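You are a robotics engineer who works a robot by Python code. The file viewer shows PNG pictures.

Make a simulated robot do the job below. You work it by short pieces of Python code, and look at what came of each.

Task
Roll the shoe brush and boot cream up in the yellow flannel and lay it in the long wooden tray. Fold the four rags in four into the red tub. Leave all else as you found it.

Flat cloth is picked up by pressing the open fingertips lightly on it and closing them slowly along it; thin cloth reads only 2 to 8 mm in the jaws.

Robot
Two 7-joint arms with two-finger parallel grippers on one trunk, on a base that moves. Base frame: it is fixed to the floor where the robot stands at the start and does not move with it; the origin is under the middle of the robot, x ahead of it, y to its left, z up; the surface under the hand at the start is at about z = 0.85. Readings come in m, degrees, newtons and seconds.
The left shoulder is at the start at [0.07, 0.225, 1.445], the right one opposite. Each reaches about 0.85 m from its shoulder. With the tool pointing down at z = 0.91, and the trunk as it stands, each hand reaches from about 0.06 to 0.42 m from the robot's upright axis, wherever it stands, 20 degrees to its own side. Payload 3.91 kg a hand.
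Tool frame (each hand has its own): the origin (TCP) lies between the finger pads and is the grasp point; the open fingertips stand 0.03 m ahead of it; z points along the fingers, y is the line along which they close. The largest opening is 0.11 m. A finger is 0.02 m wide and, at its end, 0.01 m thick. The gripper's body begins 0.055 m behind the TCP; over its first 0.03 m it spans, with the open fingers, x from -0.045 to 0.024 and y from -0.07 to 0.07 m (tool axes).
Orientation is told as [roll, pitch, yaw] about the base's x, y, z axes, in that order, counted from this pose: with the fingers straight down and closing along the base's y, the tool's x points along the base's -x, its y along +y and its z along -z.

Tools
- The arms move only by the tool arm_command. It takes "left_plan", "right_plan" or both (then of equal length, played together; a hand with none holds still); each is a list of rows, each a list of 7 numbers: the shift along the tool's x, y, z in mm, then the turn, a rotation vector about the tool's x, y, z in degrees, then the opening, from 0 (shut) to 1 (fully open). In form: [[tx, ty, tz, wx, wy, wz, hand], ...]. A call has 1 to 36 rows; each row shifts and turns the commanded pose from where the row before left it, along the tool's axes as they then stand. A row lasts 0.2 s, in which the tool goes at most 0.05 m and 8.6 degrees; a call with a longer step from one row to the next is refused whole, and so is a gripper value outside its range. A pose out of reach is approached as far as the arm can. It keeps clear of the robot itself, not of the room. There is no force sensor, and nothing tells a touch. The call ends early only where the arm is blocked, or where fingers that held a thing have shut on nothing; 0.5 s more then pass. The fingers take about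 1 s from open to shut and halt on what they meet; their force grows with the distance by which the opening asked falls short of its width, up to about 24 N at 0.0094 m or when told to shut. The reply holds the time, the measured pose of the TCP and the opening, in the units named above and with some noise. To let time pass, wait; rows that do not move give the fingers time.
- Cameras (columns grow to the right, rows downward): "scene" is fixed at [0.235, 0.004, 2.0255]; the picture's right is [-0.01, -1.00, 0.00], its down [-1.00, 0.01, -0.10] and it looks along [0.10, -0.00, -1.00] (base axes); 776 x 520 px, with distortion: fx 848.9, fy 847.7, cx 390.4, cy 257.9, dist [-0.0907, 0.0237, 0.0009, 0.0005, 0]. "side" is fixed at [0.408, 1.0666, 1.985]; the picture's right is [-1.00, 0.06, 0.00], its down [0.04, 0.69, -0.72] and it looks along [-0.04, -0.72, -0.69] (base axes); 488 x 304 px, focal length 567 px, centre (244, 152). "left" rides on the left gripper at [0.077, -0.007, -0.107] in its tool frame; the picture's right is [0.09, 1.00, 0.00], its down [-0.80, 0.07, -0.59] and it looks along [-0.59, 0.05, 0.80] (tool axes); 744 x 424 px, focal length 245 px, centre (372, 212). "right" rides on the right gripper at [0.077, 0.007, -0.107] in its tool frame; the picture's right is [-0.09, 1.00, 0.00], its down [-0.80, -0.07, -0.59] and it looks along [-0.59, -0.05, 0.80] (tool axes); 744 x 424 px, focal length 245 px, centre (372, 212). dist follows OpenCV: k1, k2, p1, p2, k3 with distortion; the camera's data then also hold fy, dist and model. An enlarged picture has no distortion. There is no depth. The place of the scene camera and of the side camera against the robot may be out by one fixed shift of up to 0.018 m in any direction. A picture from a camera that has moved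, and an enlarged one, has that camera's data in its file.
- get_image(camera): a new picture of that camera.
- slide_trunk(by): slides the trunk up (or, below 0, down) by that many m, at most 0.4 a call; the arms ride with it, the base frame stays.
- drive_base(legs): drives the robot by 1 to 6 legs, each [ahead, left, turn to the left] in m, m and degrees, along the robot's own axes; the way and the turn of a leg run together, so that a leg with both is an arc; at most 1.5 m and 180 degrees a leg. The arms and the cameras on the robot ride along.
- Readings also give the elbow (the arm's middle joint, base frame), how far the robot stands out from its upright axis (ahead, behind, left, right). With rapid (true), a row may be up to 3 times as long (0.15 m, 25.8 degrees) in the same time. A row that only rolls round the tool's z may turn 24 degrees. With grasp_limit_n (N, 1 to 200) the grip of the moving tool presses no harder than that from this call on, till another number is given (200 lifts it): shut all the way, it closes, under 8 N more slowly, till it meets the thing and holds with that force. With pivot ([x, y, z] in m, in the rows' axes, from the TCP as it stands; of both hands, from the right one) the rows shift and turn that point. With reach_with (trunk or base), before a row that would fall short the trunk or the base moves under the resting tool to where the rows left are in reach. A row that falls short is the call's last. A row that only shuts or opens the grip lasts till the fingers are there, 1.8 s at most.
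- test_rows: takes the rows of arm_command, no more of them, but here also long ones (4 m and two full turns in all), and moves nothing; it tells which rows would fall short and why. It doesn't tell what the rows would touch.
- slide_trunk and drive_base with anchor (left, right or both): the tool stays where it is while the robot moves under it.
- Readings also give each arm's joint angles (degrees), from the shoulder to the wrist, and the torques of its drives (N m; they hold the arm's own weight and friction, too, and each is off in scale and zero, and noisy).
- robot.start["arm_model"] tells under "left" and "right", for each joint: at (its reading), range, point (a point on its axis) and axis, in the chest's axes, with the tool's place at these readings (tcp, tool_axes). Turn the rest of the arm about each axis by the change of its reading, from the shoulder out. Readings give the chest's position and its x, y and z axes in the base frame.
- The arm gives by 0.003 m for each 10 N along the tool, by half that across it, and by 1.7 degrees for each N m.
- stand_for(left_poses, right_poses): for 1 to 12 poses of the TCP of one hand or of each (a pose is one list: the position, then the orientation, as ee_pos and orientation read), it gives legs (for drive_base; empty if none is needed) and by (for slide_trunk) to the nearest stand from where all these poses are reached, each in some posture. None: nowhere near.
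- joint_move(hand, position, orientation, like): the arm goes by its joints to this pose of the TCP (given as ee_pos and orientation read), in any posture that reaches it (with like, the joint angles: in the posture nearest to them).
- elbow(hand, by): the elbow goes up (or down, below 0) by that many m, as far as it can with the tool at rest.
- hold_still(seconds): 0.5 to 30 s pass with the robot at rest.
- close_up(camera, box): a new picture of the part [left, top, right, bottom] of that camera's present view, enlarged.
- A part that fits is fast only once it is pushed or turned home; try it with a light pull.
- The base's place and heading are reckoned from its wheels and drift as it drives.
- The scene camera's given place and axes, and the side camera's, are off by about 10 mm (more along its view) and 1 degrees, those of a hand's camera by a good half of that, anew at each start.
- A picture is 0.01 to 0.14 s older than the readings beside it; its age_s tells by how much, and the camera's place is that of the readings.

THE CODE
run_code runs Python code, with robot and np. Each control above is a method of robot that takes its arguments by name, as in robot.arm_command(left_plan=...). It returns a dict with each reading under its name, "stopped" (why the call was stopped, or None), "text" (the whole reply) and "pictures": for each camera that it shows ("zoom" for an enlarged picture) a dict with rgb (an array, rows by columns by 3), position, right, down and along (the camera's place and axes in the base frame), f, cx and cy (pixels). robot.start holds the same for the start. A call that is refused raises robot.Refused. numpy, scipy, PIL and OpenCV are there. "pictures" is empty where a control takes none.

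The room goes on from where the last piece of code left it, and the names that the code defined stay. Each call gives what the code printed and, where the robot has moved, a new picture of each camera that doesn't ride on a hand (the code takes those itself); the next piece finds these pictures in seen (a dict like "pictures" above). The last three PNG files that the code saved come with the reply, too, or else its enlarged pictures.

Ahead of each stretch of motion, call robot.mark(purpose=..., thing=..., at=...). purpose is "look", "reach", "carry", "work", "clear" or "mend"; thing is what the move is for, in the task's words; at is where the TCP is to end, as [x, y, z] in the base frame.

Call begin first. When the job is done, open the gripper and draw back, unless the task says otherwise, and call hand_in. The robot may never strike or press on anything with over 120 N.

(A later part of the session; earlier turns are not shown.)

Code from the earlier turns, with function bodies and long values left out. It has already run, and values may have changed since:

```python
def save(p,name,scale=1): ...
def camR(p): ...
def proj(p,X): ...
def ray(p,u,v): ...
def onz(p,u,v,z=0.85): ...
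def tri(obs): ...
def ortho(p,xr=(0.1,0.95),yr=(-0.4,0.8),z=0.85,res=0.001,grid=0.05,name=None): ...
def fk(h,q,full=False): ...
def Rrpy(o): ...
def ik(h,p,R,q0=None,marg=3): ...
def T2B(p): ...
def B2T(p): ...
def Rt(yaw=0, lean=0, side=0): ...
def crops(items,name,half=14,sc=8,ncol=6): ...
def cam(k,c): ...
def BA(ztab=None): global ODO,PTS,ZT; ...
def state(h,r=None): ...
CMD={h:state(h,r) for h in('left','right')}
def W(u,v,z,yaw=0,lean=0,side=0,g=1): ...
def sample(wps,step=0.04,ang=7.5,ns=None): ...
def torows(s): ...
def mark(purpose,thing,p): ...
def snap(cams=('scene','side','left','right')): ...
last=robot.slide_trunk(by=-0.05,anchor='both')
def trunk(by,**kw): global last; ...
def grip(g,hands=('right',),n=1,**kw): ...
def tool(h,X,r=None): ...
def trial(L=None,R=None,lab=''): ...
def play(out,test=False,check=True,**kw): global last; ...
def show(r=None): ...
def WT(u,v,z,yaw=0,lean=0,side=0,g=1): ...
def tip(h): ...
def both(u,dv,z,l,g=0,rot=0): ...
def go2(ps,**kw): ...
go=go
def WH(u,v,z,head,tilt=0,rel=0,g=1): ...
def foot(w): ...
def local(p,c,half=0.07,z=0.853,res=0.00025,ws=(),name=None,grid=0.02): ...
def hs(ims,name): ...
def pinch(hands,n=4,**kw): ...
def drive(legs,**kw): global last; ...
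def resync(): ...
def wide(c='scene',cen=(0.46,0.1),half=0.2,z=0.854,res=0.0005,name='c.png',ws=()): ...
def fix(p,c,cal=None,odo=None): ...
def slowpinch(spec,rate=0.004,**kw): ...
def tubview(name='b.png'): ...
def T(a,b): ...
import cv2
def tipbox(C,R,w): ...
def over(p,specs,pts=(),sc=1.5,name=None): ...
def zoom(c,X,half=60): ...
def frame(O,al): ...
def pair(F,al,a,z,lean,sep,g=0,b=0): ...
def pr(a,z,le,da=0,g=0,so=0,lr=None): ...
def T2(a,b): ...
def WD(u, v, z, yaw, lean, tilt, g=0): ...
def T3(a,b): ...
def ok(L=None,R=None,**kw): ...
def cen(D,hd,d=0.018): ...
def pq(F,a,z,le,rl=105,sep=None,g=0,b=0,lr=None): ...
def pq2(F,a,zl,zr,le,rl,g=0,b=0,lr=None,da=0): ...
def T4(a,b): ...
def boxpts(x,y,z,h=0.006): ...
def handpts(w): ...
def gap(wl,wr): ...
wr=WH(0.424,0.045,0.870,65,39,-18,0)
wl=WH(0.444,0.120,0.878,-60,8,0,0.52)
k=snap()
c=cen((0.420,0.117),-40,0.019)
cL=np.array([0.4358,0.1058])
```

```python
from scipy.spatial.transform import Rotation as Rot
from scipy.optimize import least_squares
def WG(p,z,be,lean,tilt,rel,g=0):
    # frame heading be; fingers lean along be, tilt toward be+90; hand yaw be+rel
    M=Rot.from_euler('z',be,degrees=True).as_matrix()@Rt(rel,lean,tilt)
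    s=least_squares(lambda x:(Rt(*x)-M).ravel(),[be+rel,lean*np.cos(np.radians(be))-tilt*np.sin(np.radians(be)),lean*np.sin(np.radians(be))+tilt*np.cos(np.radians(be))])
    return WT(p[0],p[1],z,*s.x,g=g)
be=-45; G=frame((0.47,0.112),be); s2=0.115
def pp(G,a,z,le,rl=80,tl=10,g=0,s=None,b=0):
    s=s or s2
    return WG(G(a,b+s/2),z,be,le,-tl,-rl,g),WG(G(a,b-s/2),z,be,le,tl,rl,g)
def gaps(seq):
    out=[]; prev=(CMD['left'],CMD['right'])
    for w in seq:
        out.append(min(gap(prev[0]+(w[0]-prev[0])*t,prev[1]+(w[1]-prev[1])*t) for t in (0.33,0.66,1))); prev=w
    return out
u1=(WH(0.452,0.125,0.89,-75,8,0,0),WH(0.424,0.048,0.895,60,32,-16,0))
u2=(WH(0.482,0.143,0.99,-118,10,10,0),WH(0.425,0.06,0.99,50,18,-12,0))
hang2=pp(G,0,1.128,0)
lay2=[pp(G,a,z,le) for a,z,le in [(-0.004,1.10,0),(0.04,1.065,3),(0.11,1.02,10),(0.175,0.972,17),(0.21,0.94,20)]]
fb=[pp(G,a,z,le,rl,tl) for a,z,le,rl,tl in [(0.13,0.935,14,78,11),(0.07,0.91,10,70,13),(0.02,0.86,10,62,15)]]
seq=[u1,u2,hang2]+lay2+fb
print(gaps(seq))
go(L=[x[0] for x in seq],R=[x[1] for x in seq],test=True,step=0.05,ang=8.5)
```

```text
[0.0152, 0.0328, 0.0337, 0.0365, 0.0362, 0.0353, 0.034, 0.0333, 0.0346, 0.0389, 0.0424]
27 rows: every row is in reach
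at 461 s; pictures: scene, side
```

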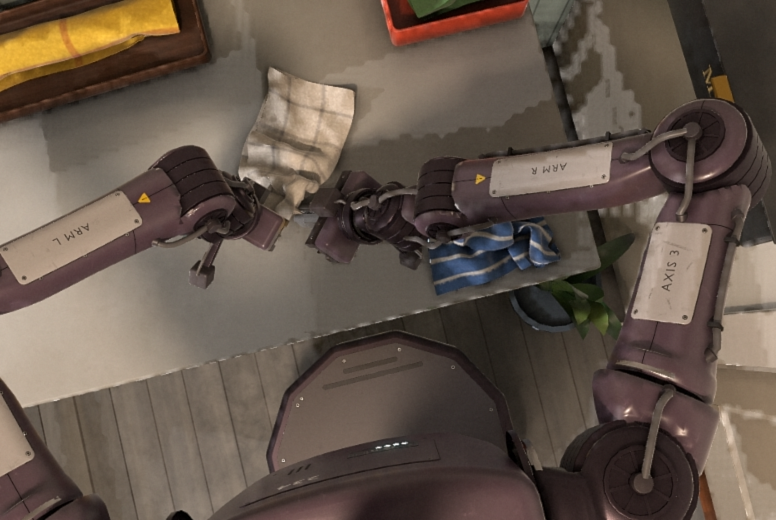

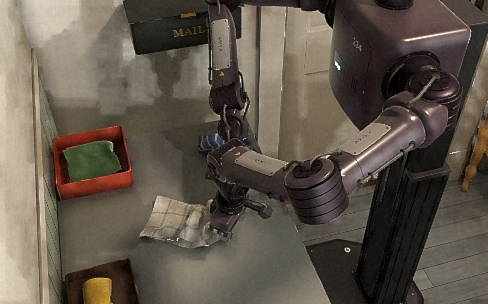

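```python
mark('mend','beige rag',hang2[1][:3])
go(L=[u1[0],u2[0],hang2[0]],R=[u1[1],u2[1],hang2[1]],step=0.028)
k=snap(); print(B2T(last['right_elbow']))
zd=zoom('side',[0.47,0.11,1.0],70); save(zd,'a.png',2); save(cam(k,'left'),'b.png',1.5); save(cam(k,'right'),'c.png',1.5)
```

```text
l [0.5114 0.1551 1.1579] [-124.7   -7.4   -7.4] w 0.0027 err [-3.  -1.3  0.4] q [125, 25, -123, 87, -72, 42, 24] tq [19.1, 2.3, 3.93, -7.2]
r [0.4264 0.0706 1.1576] [35.8  7.8  7.5] w 0.002 err [0.8 2.9 0.1] q [120, 13, -101, 104, -71, 18, 149] tq [15.04, 3.16, 5.16, -0.5]
t 464.4 chest z 1.3101 
snap 82
[ 0.32358511 -0.24579804  1.454     ]
at 465 s; pictures: scene, side, a.png, b.png, c.png
```

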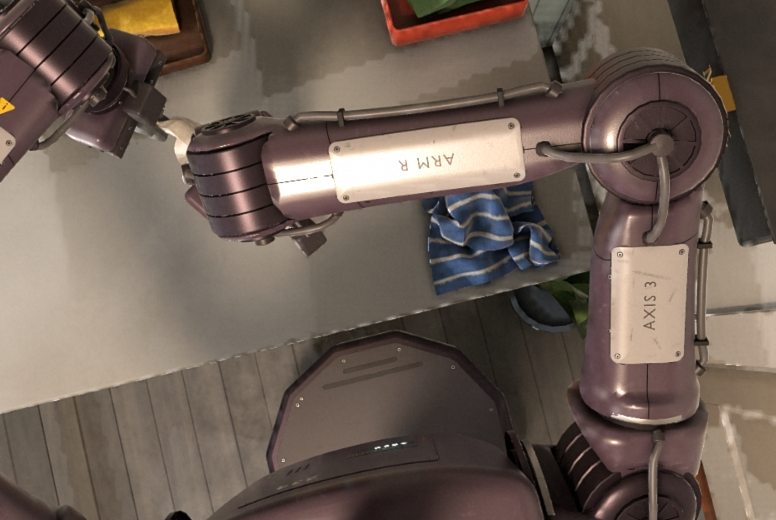

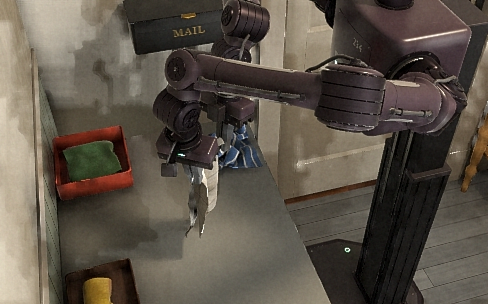

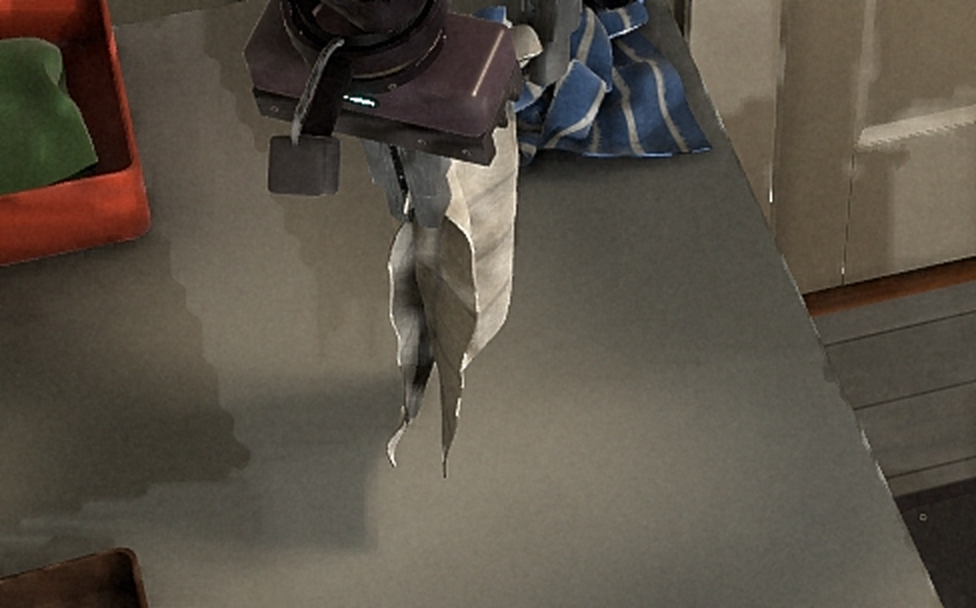

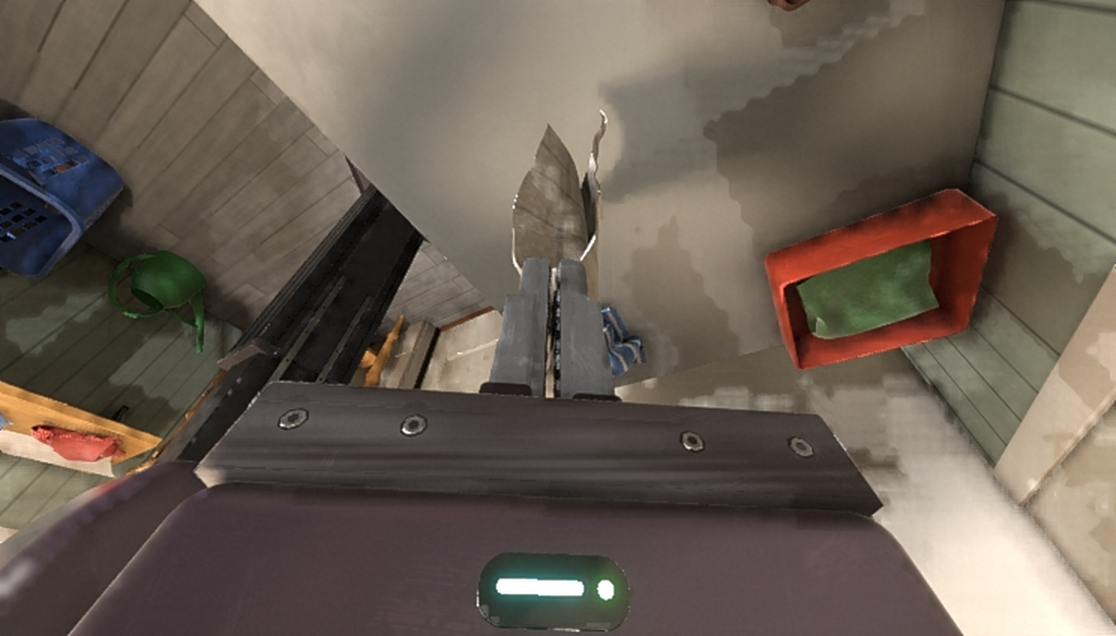

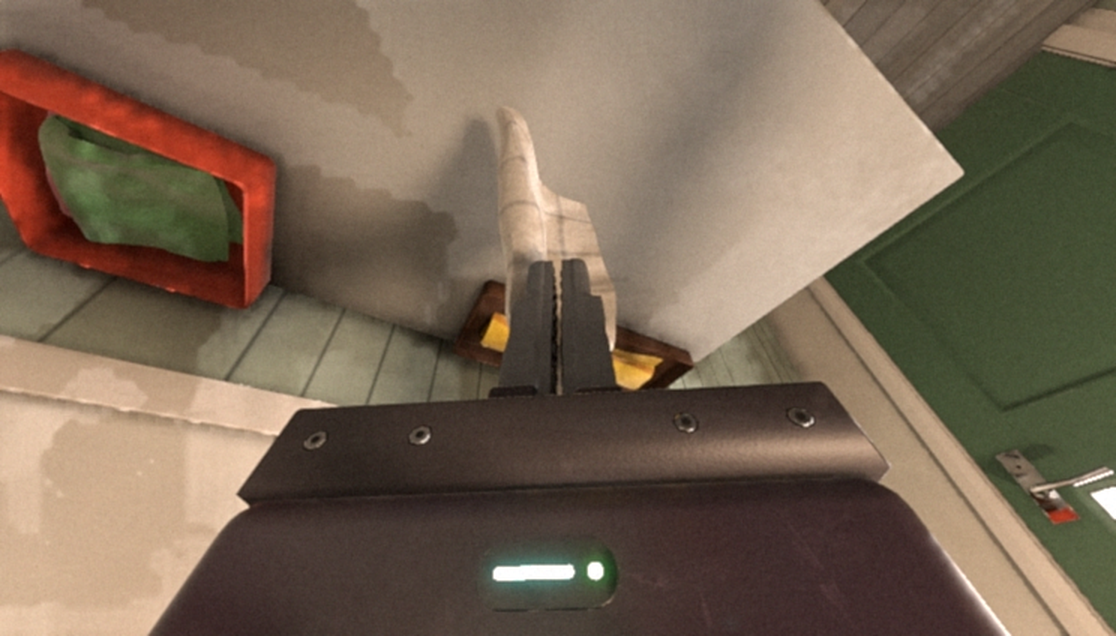

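```python
print(tri([(zd,393/2,466/2),(cam(k,'left'),603/1.5,110/1.5)]))
print(tri([(zd,444/2,477/2),(cam(k,'left'),548/1.5,124/1.5)]))
print(onz(cam(k,'right'),503/1.5,107/1.5,0.875))
save(zoom('scene',[0.47,0.115,1.12],45),'a.png',1.5); save(zoom('side',[0.44,0.08,1.11],25),'b.png',2); save(zoom('right',G(0,-0.05).tolist()+[1.0],70),'c.png',1.4)
```

```text
(array([0.53475051, 0.14172918, 0.92477011]), [0.0008, 0.0008])
(array([0.50171953, 0.15823702, 0.93183592]), [0.0087, 0.0087])
[0.4609212  0.04532624 0.875     ]
at 466 s; pictures: a.png, b.png, c.png
```

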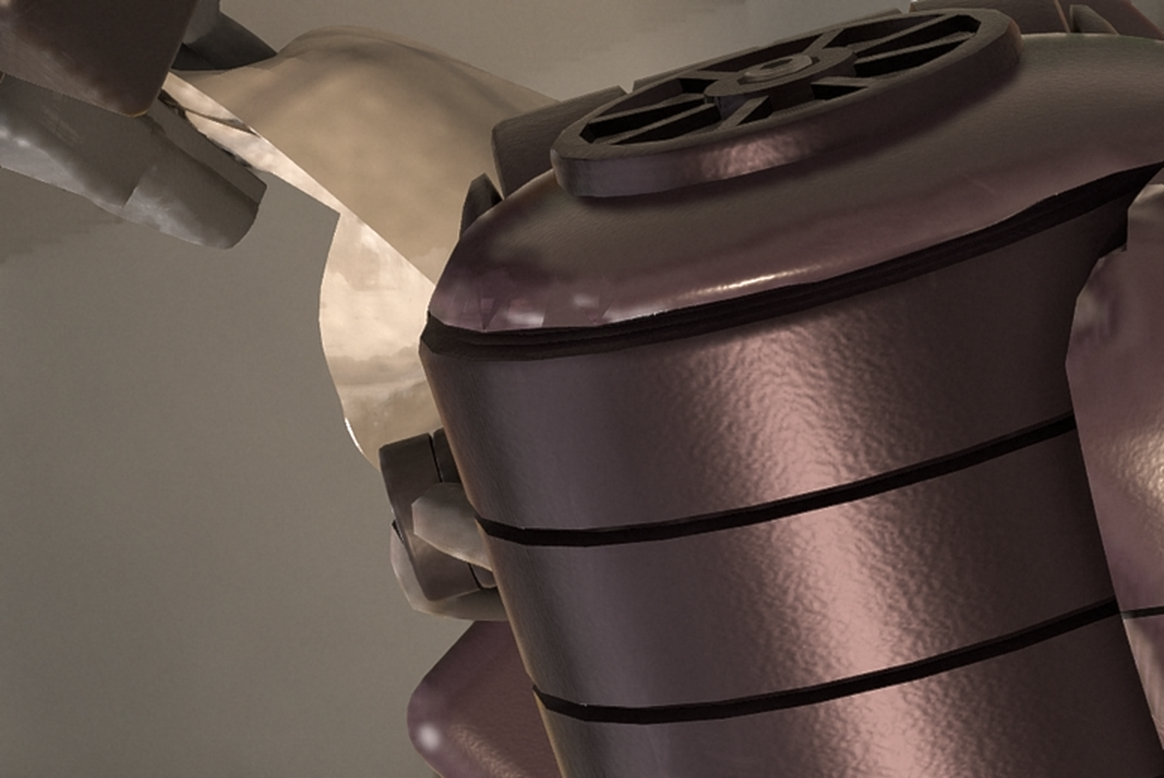

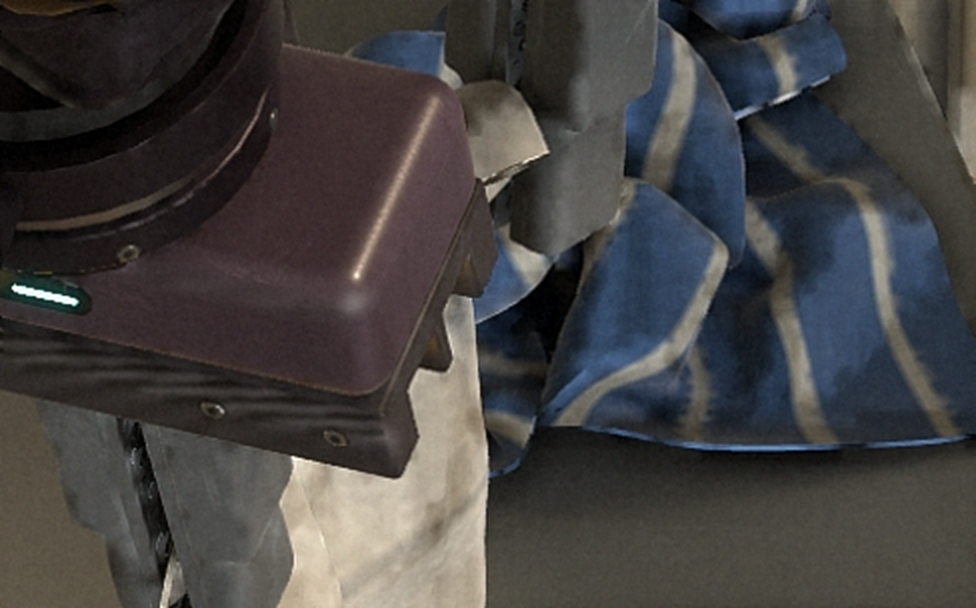

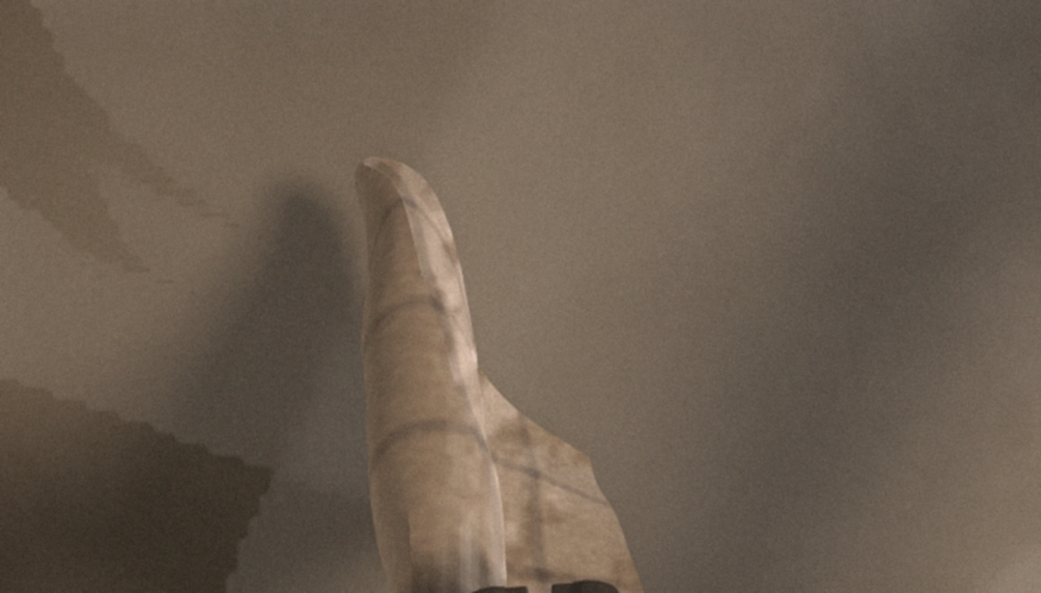

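```python
print(tri([(zd,507/2,322/2),(cam(k,'right'),503/1.5,107/1.5)]))
save(zoom('left',[0.51,0.15,1.03],75),'a.png',1.6); save(zoom('side',[0.49,0.13,1.02],38),'b.png',2.4)
```

```text
(array([0.44899251, 0.04361279, 0.90718567]), [0.0022, 0.0022])
at 466 s; pictures: a.png, b.png
```

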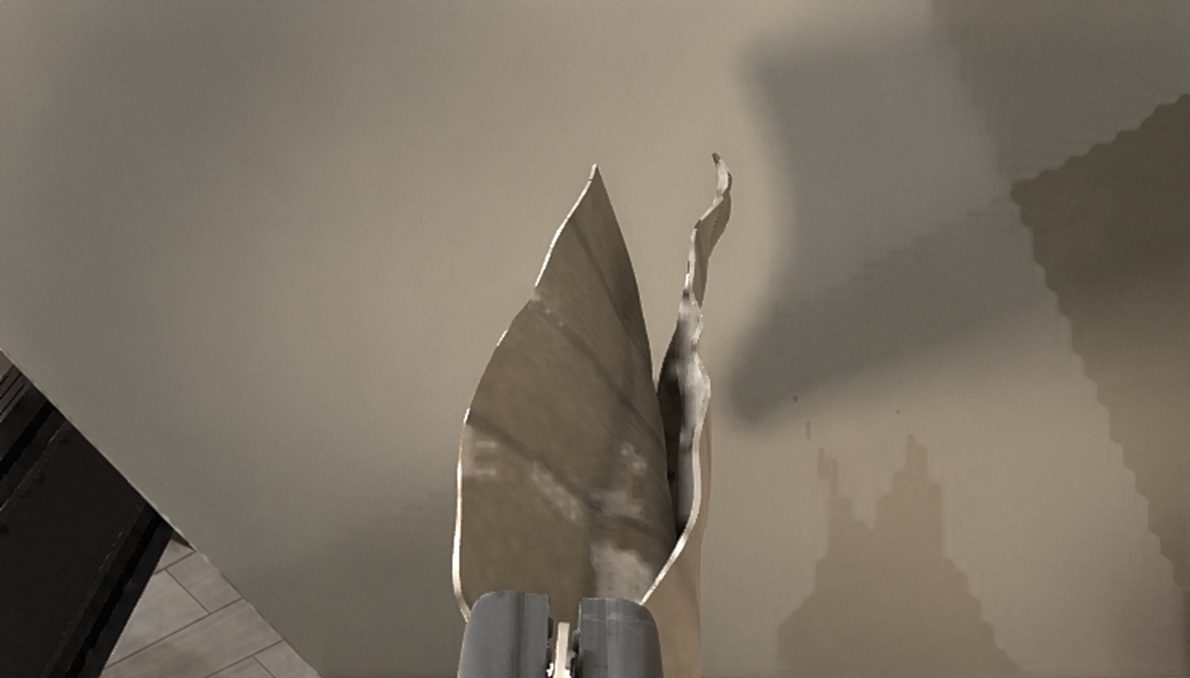

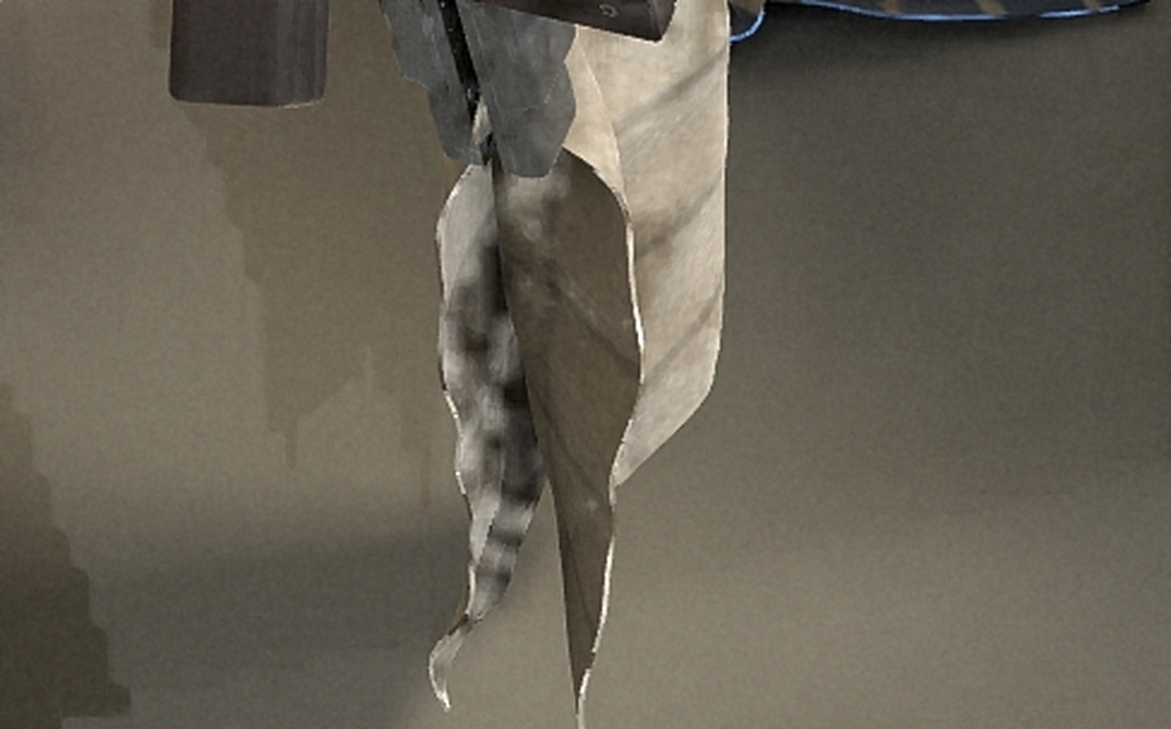

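```python
s2=0.106
def pp2(G,a,zl,zr,le,rl=80,tl=10,g=0,b=0,da=0,s=None):
    s=s or s2
    return WG(G(a+da,b+s/2),zl,be,le,-tl,-rl,g),WG(G(a,b-s/2),zr,be,le,tl,rl,g)
lay2=[pp2(G,a,zl,zr,le,78,9) for a,zl,zr,le in [(-0.015,1.072,1.085,0),(0.02,1.04,1.052,3),(0.085,1.0,1.008,9),(0.15,0.962,0.966,15),(0.19,0.935,0.937,18)]]
print(gaps(lay2))
mark('work','beige rag',lay2[-1][1][:3])
go(L=[x[0] for x in lay2],R=[x[1] for x in lay2],step=0.02)
k=snap(); print(B2T(last['right_elbow']))
wide('scene',(0.52,0.06),0.15,name='a.png'); wide('side',(0.52,0.06),0.15,name='b.png')
hs([cv2.resize(cam(k,c)['rgb'],None,fx=1.1,fy=1.1) for c in ('left','right')],'c.png')
```

```text
[0.0254, 0.025, 0.0237, 0.0222, 0.0213]
l [0.6379 0.0247 0.9634] [-123.     6.5  -19.1] w 0.0027 err [-0.5 -0.2  0.2] q [93, 4, -122, 52, -44, 26, 29] tq [22.57, 1.99, 5.78, -3.4]
r [ 0.5569 -0.056   0.9647] [30.3 19.3 -6.8] w 0.002 err [-0.2  0.4 -0.5] q [102, 13, -124, 87, -60, -8, 133] tq [20.56, 2.44, 5.61, -1.33]
t 470.4 chest z 1.3093 
snap 83
[ 0.35567609 -0.24898699  1.358     ]
at 470 s; pictures: scene, side, a.png, b.png, c.png
```

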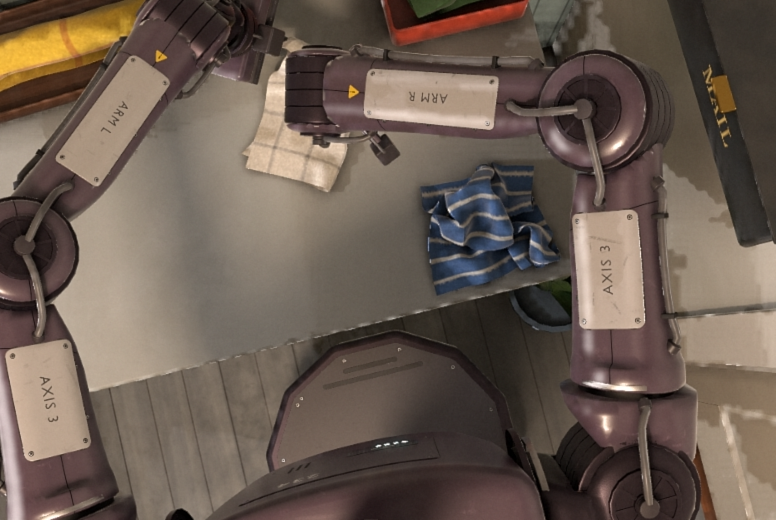

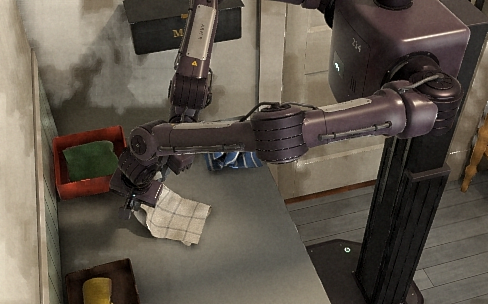

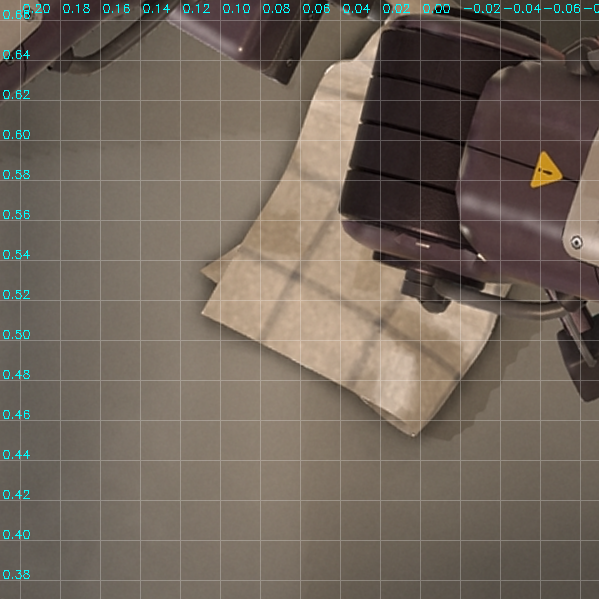

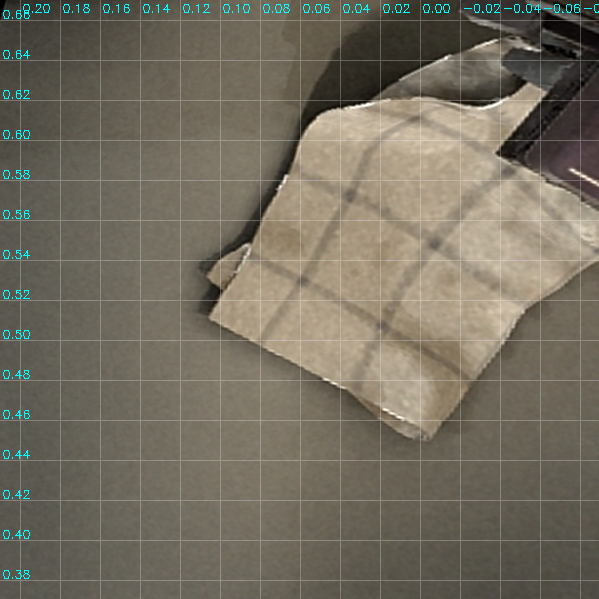

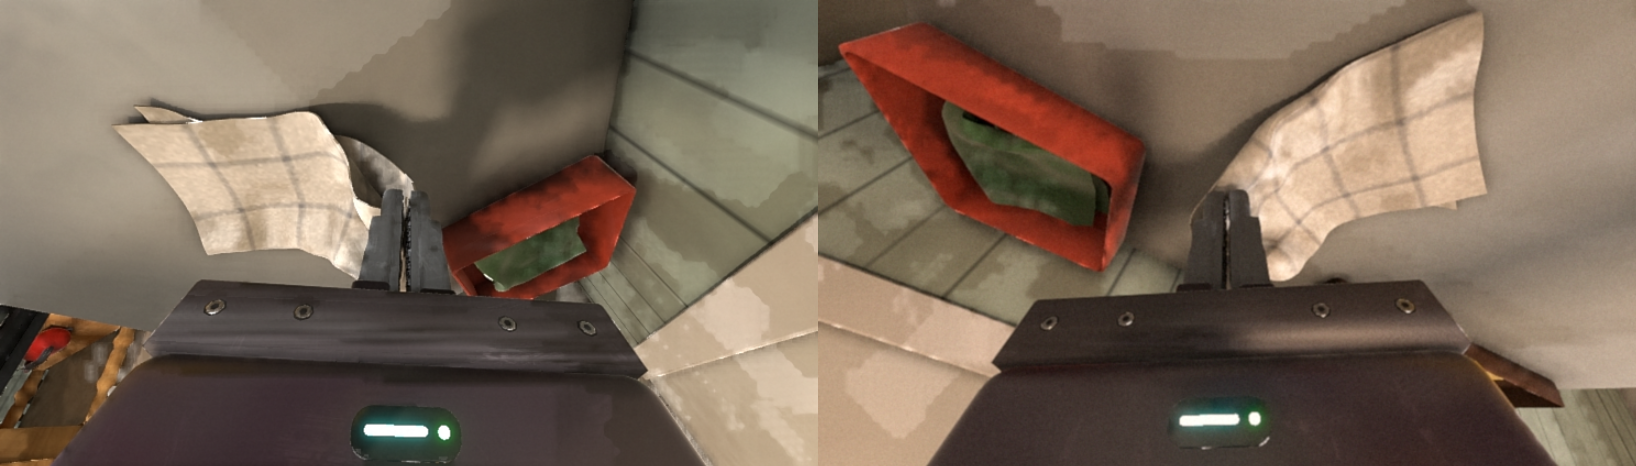

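```python
be=-31; G2=frame((0.485,0.054),be); s2=0.106
fb=[pp2(G2,a,z,z,le,rl,tl,da=da,b=b) for a,z,le,rl,tl,da,b in [(0.10,0.928,12,76,11,0.015,-0.004),(0.055,0.905,7,68,13,0.006,-0.001),(0.018,0.877,4,58,15,0.0,0.0)]]
print(gaps(fb))
mark('work','beige rag',fb[-1][1][:3])
go(L=[x[0] for x in fb],R=[x[1] for x in fb],step=0.016)
k=snap(); print(B2T(last['right_elbow']))
wide('scene',(0.53,0.03),0.13,name='a.png'); save(zoom('side',[0.54,0.04,0.87],32),'b.png',2)
hs([cv2.resize(zoom(c,[*G2(0.05,s*0.055),0.86],80)['rgb'],None,fx=1.1,fy=1.1) for c,s in (('left',1),('right',-1))],'c.png')
```

```text
[0.0238, 0.0323, 0.0303]
l [0.5288 0.0968 0.9065] [-88.5  -4.3 -15.3] w 0.0027 err [-1.1 -1.1  0.6] q [87, 21, -116, 73, -53, 17, 57] tq [20.39, 2.81, 5.95, -3.19]
r [ 0.469  -0.0044  0.9058] [27.7 11.5 11. ] w 0.0023 err [ 1.6  1.9 -0.1] q [92, 21, -122, 98, -46, -11, 137] tq [16.44, 2.9, 4.97, 0.46]
t 473.1 chest z 1.3112 
snap 84
[ 0.34907495 -0.29158306  1.31      ]
at 473 s; pictures: scene, side, a.png, b.png, c.png
```

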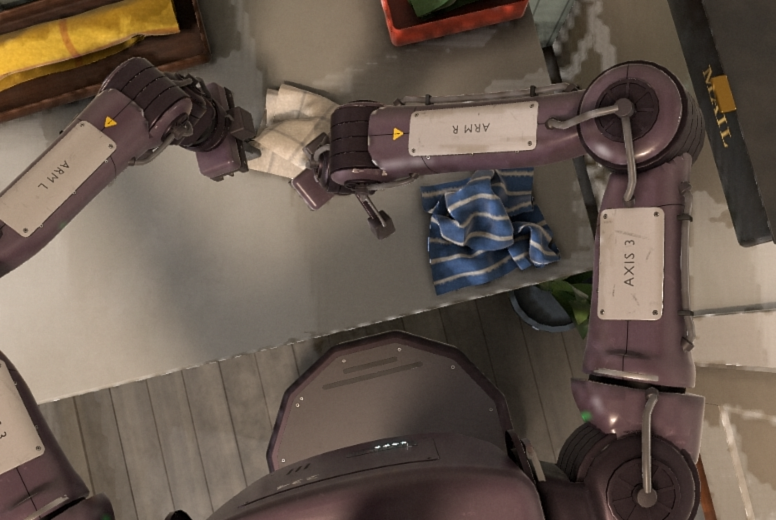

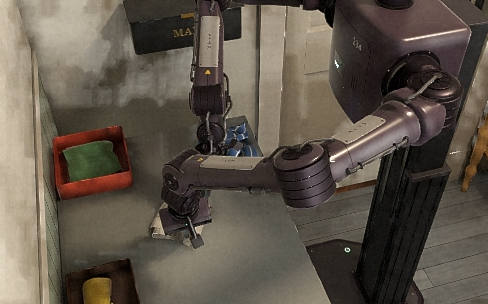

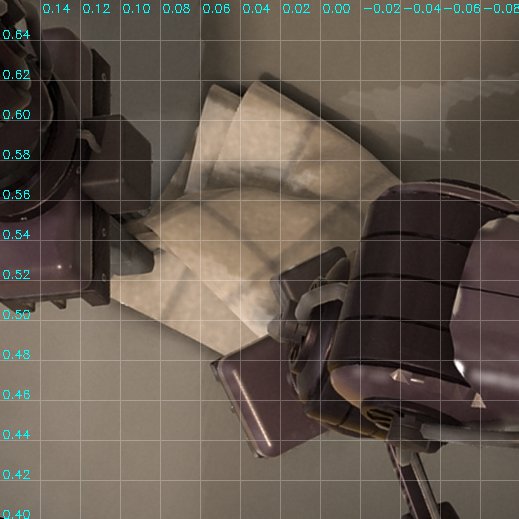

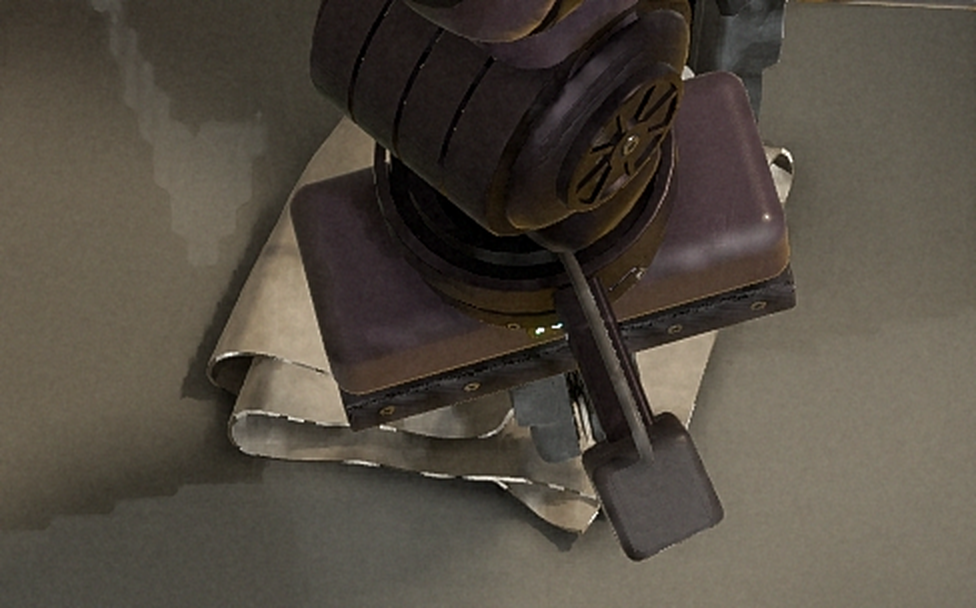

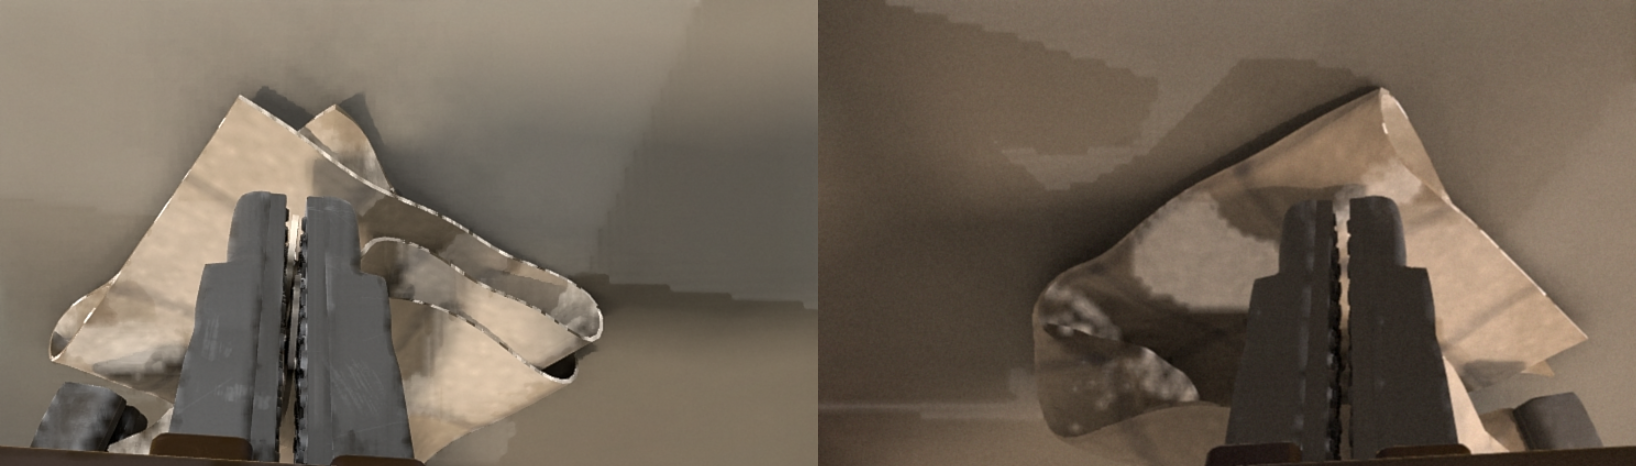

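```python
dn2=pp2(G2,0.017,0.864,0.866,2,55,15,s=0.104)
op=pp2(G2,0.016,0.864,0.866,2,55,15,s=0.108,g=0.22)
up1=pp2(G2,0.006,0.885,0.887,2,55,15,s=0.135,g=0.25)
up2=(WH(0.50,0.17,0.93,-88,10,0,0.35),WH(0.465,-0.03,0.925,30,10,0,0.45))
up3=(WH(0.42,0.28,0.96,-80,4,0,0.4),WH(0.50,-0.05,0.95,35,7,0,0.55))
print(gaps([dn2,op,up1,up2,up3]))
mark('clear','beige rag',up3[1][:3])
seq=[dn2,op,up1,up2,up3]
go(L=[x[0] for x in seq],R=[x[1] for x in seq],step=[0.007,0.0008,0.012,0.028,0.04])
k=snap(); print(B2T(last['right_elbow']))
wide('scene',(0.53,0.03),0.13,name='a.png'); save(zoom('side',[0.54,0.04,0.87],28),'b.png',2.2); save(cam(k,'right'),'c.png',1.5)
```

```text
[0.0248, 0.0261, 0.0376, 0.0721, 0.1338]
l [0.4203 0.2835 0.9898] [-80.1   0.6  -4.1] w 0.0445 err [ 0.6  1.5 -0.1] q [106, 59, -120, 114, -68, 2, 62] tq [13.11, -2.29, 7.96, 0.43]
r [ 0.4968 -0.0528  0.9786] [35.   5.9  3.9] w 0.0601 err [-0.3 -0.7 -1.2] q [103, 23, -120, 96, -58, 4, 128] tq [19.35, 1.09, 7.1, -1.07]
t 478.2 chest z 1.3107 
snap 85
[ 0.34078702 -0.30098041  1.363     ]
at 478 s; pictures: scene, side, a.png, b.png, c.png
```

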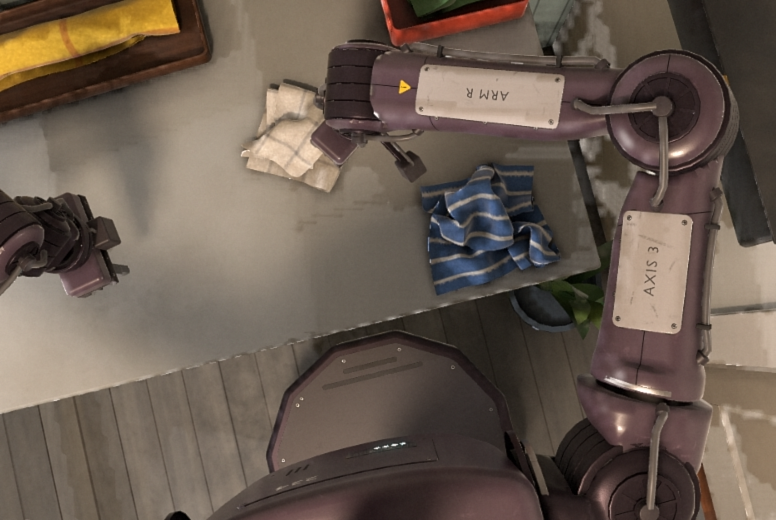

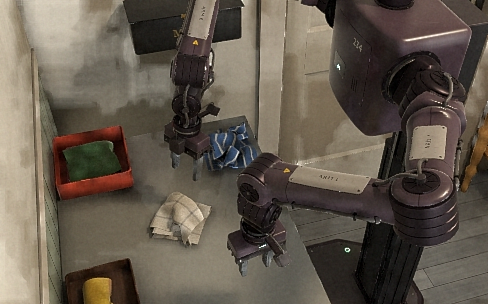

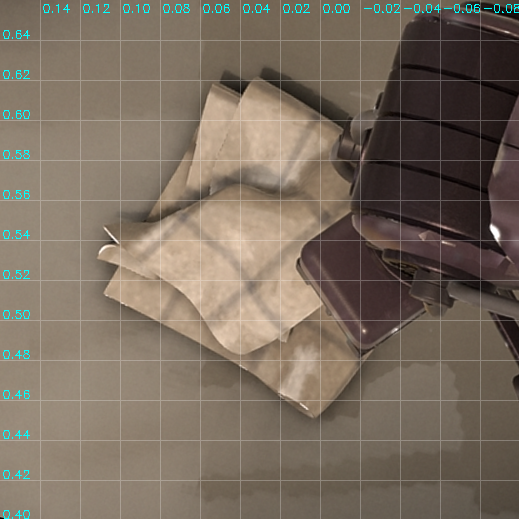

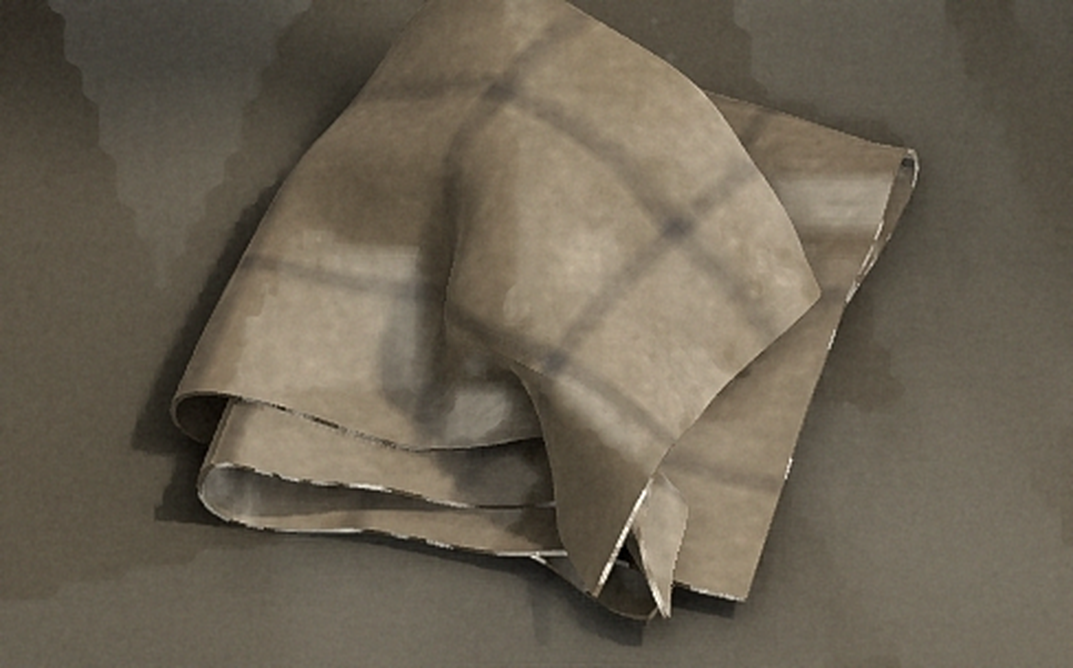

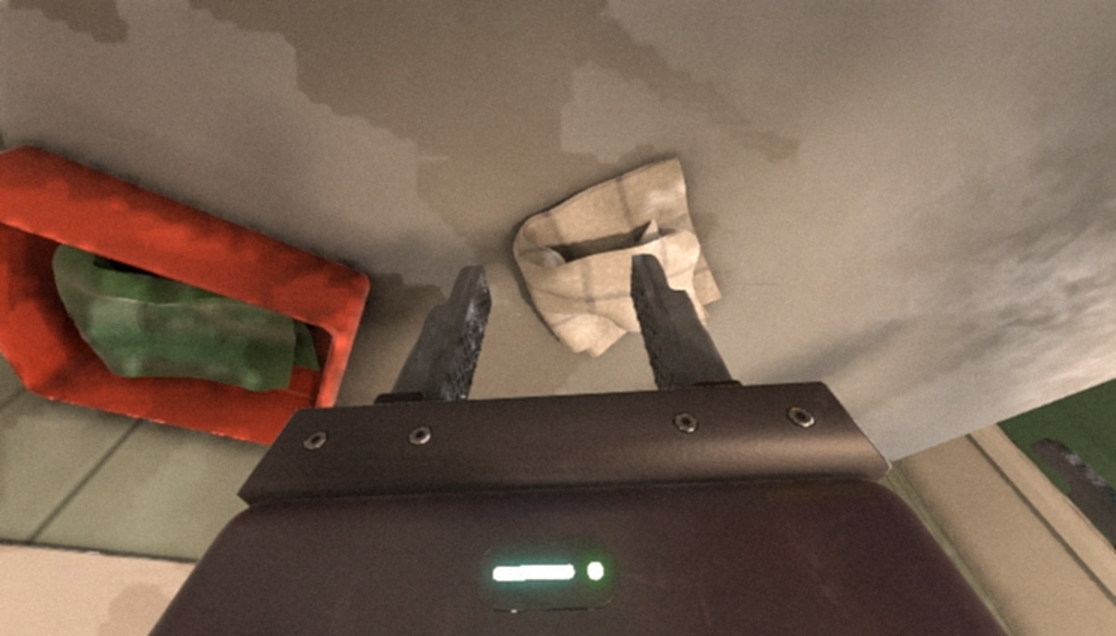

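```python
zr=zoom('right',[0.52,0.01,0.865],60); save(zr,'a.png',1.8)
zs=zoom('scene',[0.53,0.03,0.865],55); save(zs,'b.png',1.6)
zd=zoom('side',[0.54,0.04,0.87],28)
zl=zoom('left',[0.53,0.05,0.865],40); save(zl,'c.png',1.3)
```

```text
at 478 s; pictures: a.png, b.png, c.png
```

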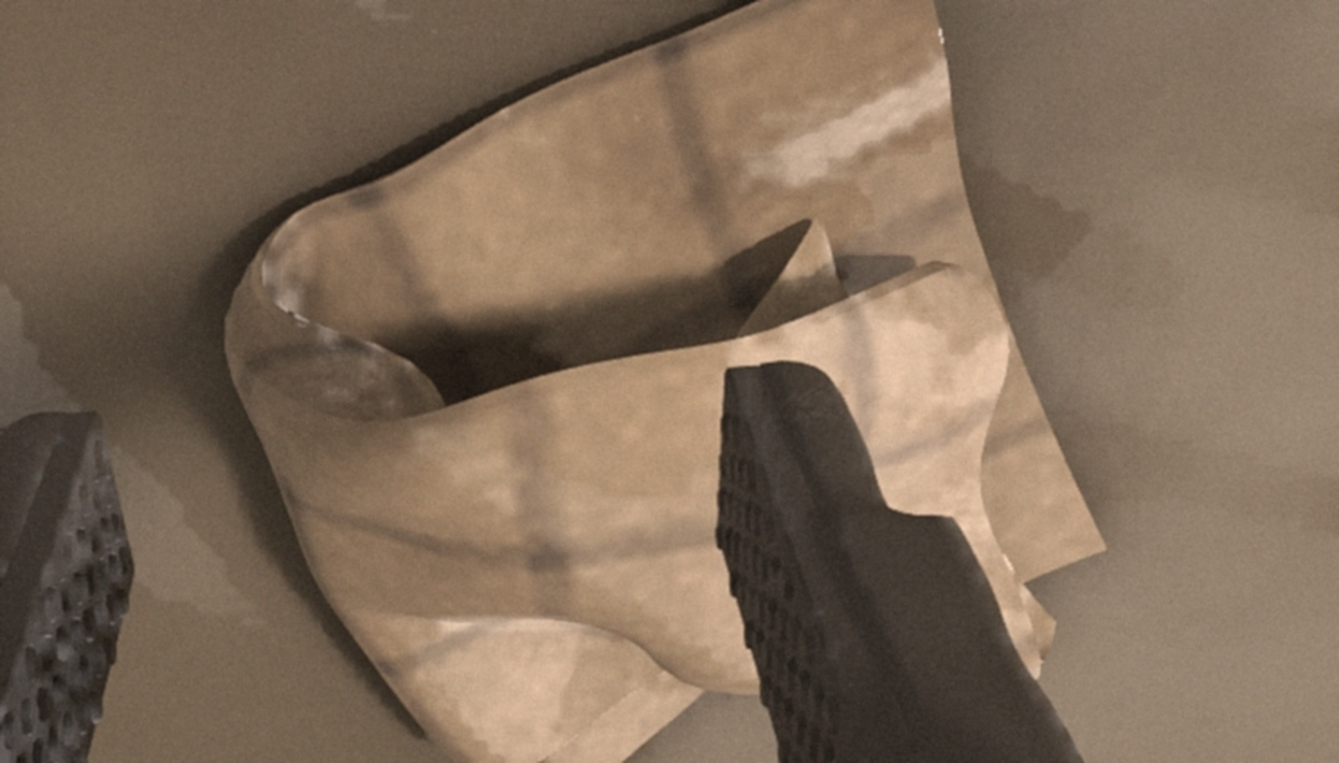

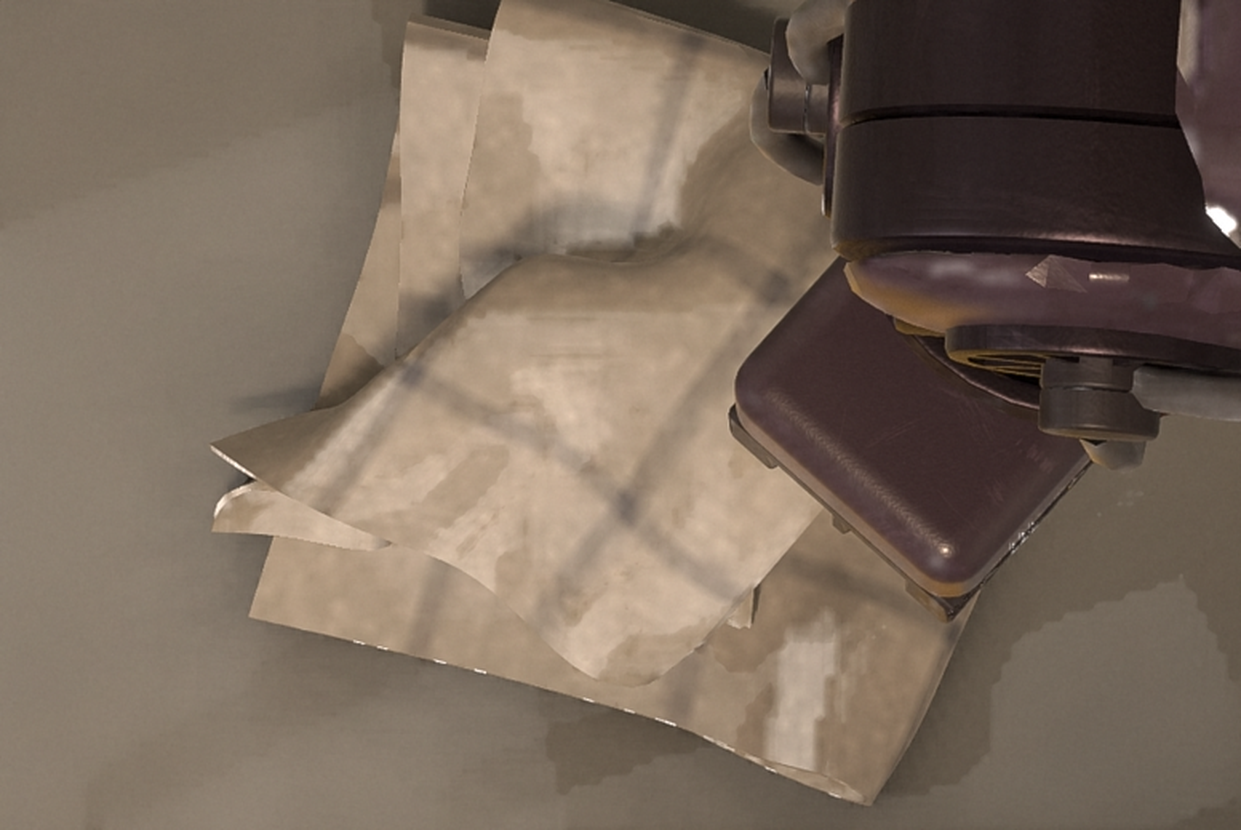

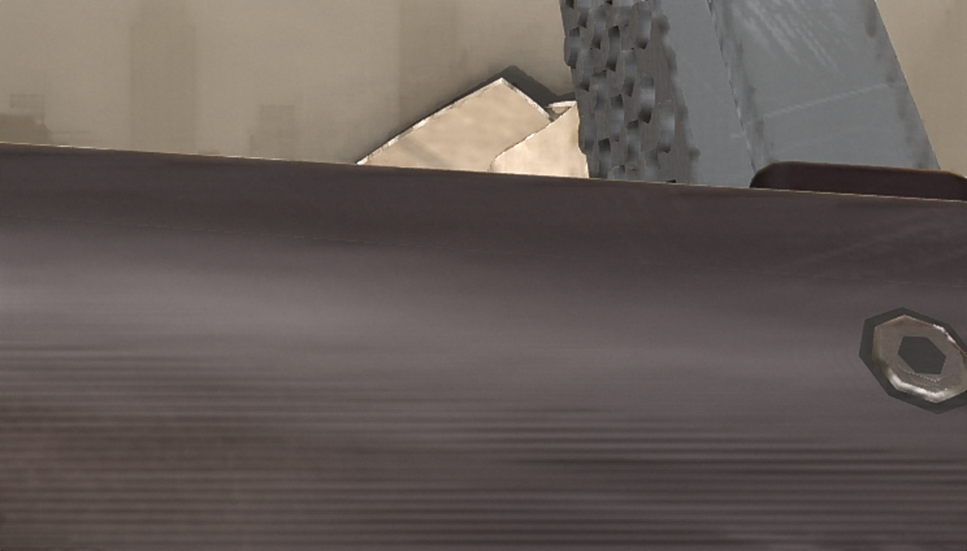

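```python
def T5(r=None,s=None,d=None):
    o=[]
    if r: o.append((zr,r[0]/1.8,r[1]/1.8))
    if s: o.append((zs,s[0]/1.6,s[1]/1.6))
    if d: o.append((zd,d[0]/2.2,d[1]/2.2))
    X,e=tri(o); return np.round(X,4),e
print('Kf',T5(r=(810,220),s=(752,628)))
print('dome near tip',T5(r=(975,285),s=(620,684),d=(819,295)))
print('cross1',T5(s=(627,505),d=(677,226)))
print('cross2',T5(r=(548,556),s=(778,288),d=(500,91)))
print('cross3',T5(s=(408,372),d=(555,362)))
print('Kt',T5(s=(211,445),d=(597,596)))
print('Kb',T5(s=(214,530),d=(667,615)))
print('low corner',T5(r=(1106,548),s=(250,616),d=(745,600)))
print('low fold corner',T5(s=(868,804),d=(915,152)))
print('fold open end',T5(s=(410,18),d=(200,490)))
for z in (0.857,0.865): print(z,'centre',onz(zr,250/1.8,280/1.8,z),'edge',onz(zr,740/1.8,335/1.8,z),onz(zr,835/1.8,285/1.8,z),onz(zr,420/1.8,370/1.8,z))
```

```text
Kf (array([0.4893, 0.0168, 0.8518]), [0.0002, 0.0002])
dome near tip (array([0.4809, 0.0413, 0.8643]), [0.0012, 0.0015, 0.0012])
cross1 (array([0.5082, 0.0324, 0.8871]), [0.0008, 0.0008])
cross2 (array([ 0.5379, -0.0047,  0.8986]), [0.0005, 0.0009, 0.0009])
cross3 (array([0.5407, 0.0654, 0.8921]), [0.0007, 0.0007])
Kt (array([0.5427, 0.1068, 0.8665]), [0.0009, 0.0009])
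Kb (array([0.5289, 0.1106, 0.8597]), [0.0005, 0.0005])
low corner (array([0.5124, 0.1081, 0.8554]), [0.0002, 0.0005, 0.0007])
low fold corner (array([0.4497, 0.0031, 0.8591]), [0.0001, 0.0001])
fold open end (array([0.6157, 0.0528, 0.861 ]), [0.0005, 0.0005])
0.857 centre [ 0.5414761  -0.05674046  0.857     ] edge [0.50988189 0.01787447 0.857     ] [0.49472311 0.02518848 0.857     ] [ 0.54246861 -0.02439661  0.857     ]
0.865 centre [ 0.5369559  -0.05840423  0.865     ] edge [0.5065097  0.01349949 0.865     ] [0.49190173 0.02054774 0.865     ] [ 0.53791234 -0.02723562  0.865     ]
at 478 s; pictures: none, as the robot has not moved
```

```python
Kf=np.array([0.4893,0.0168]); hd=28
pre=cen(Kf,hd,-0.018); tg=cen(Kf,hd,0.006)
mark('mend','beige rag',[*pre,0.9])
go(R=[WH(0.472,-0.015,0.905,30,18,0,0.28),WH(*pre,0.874,hd,24,0,0.23)],step=0.02)
k=snap(); print(B2T(last['right_elbow']))
R_=Rt(*WH(0,0,0,hd,24)[3:6])
zr=zoom('right',[*Kf,0.857],45); over(zr,[([*tg,0.8585],R_,0.025)],[(*Kf,0.855)],name='a.png'); save(zoom('scene',[*Kf,0.86],35),'b.png',1.3)
```

```text
l [0.4202 0.2839 0.9896] [-80.1   0.6  -4.2] w 0.0445 err [ 0.6  1.8 -0.3] q [105, 59, -120, 114, -68, 2, 62] tq [13.31, -2.39, 7.99, 0.72]
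r [0.4627 0.0017 0.8999] [30.3 21.1 11.7] w 0.0254 err [ 0.  -0.9 -1.5] q [91, 21, -124, 103, -41, -25, 137] tq [18.9, 1.04, 6.99, 0.59]
t 479.9 chest z 1.3117 
snap 86
[ 0.34907495 -0.29158306  1.304     ]
at 480 s; pictures: scene, side, a.png, b.png
```

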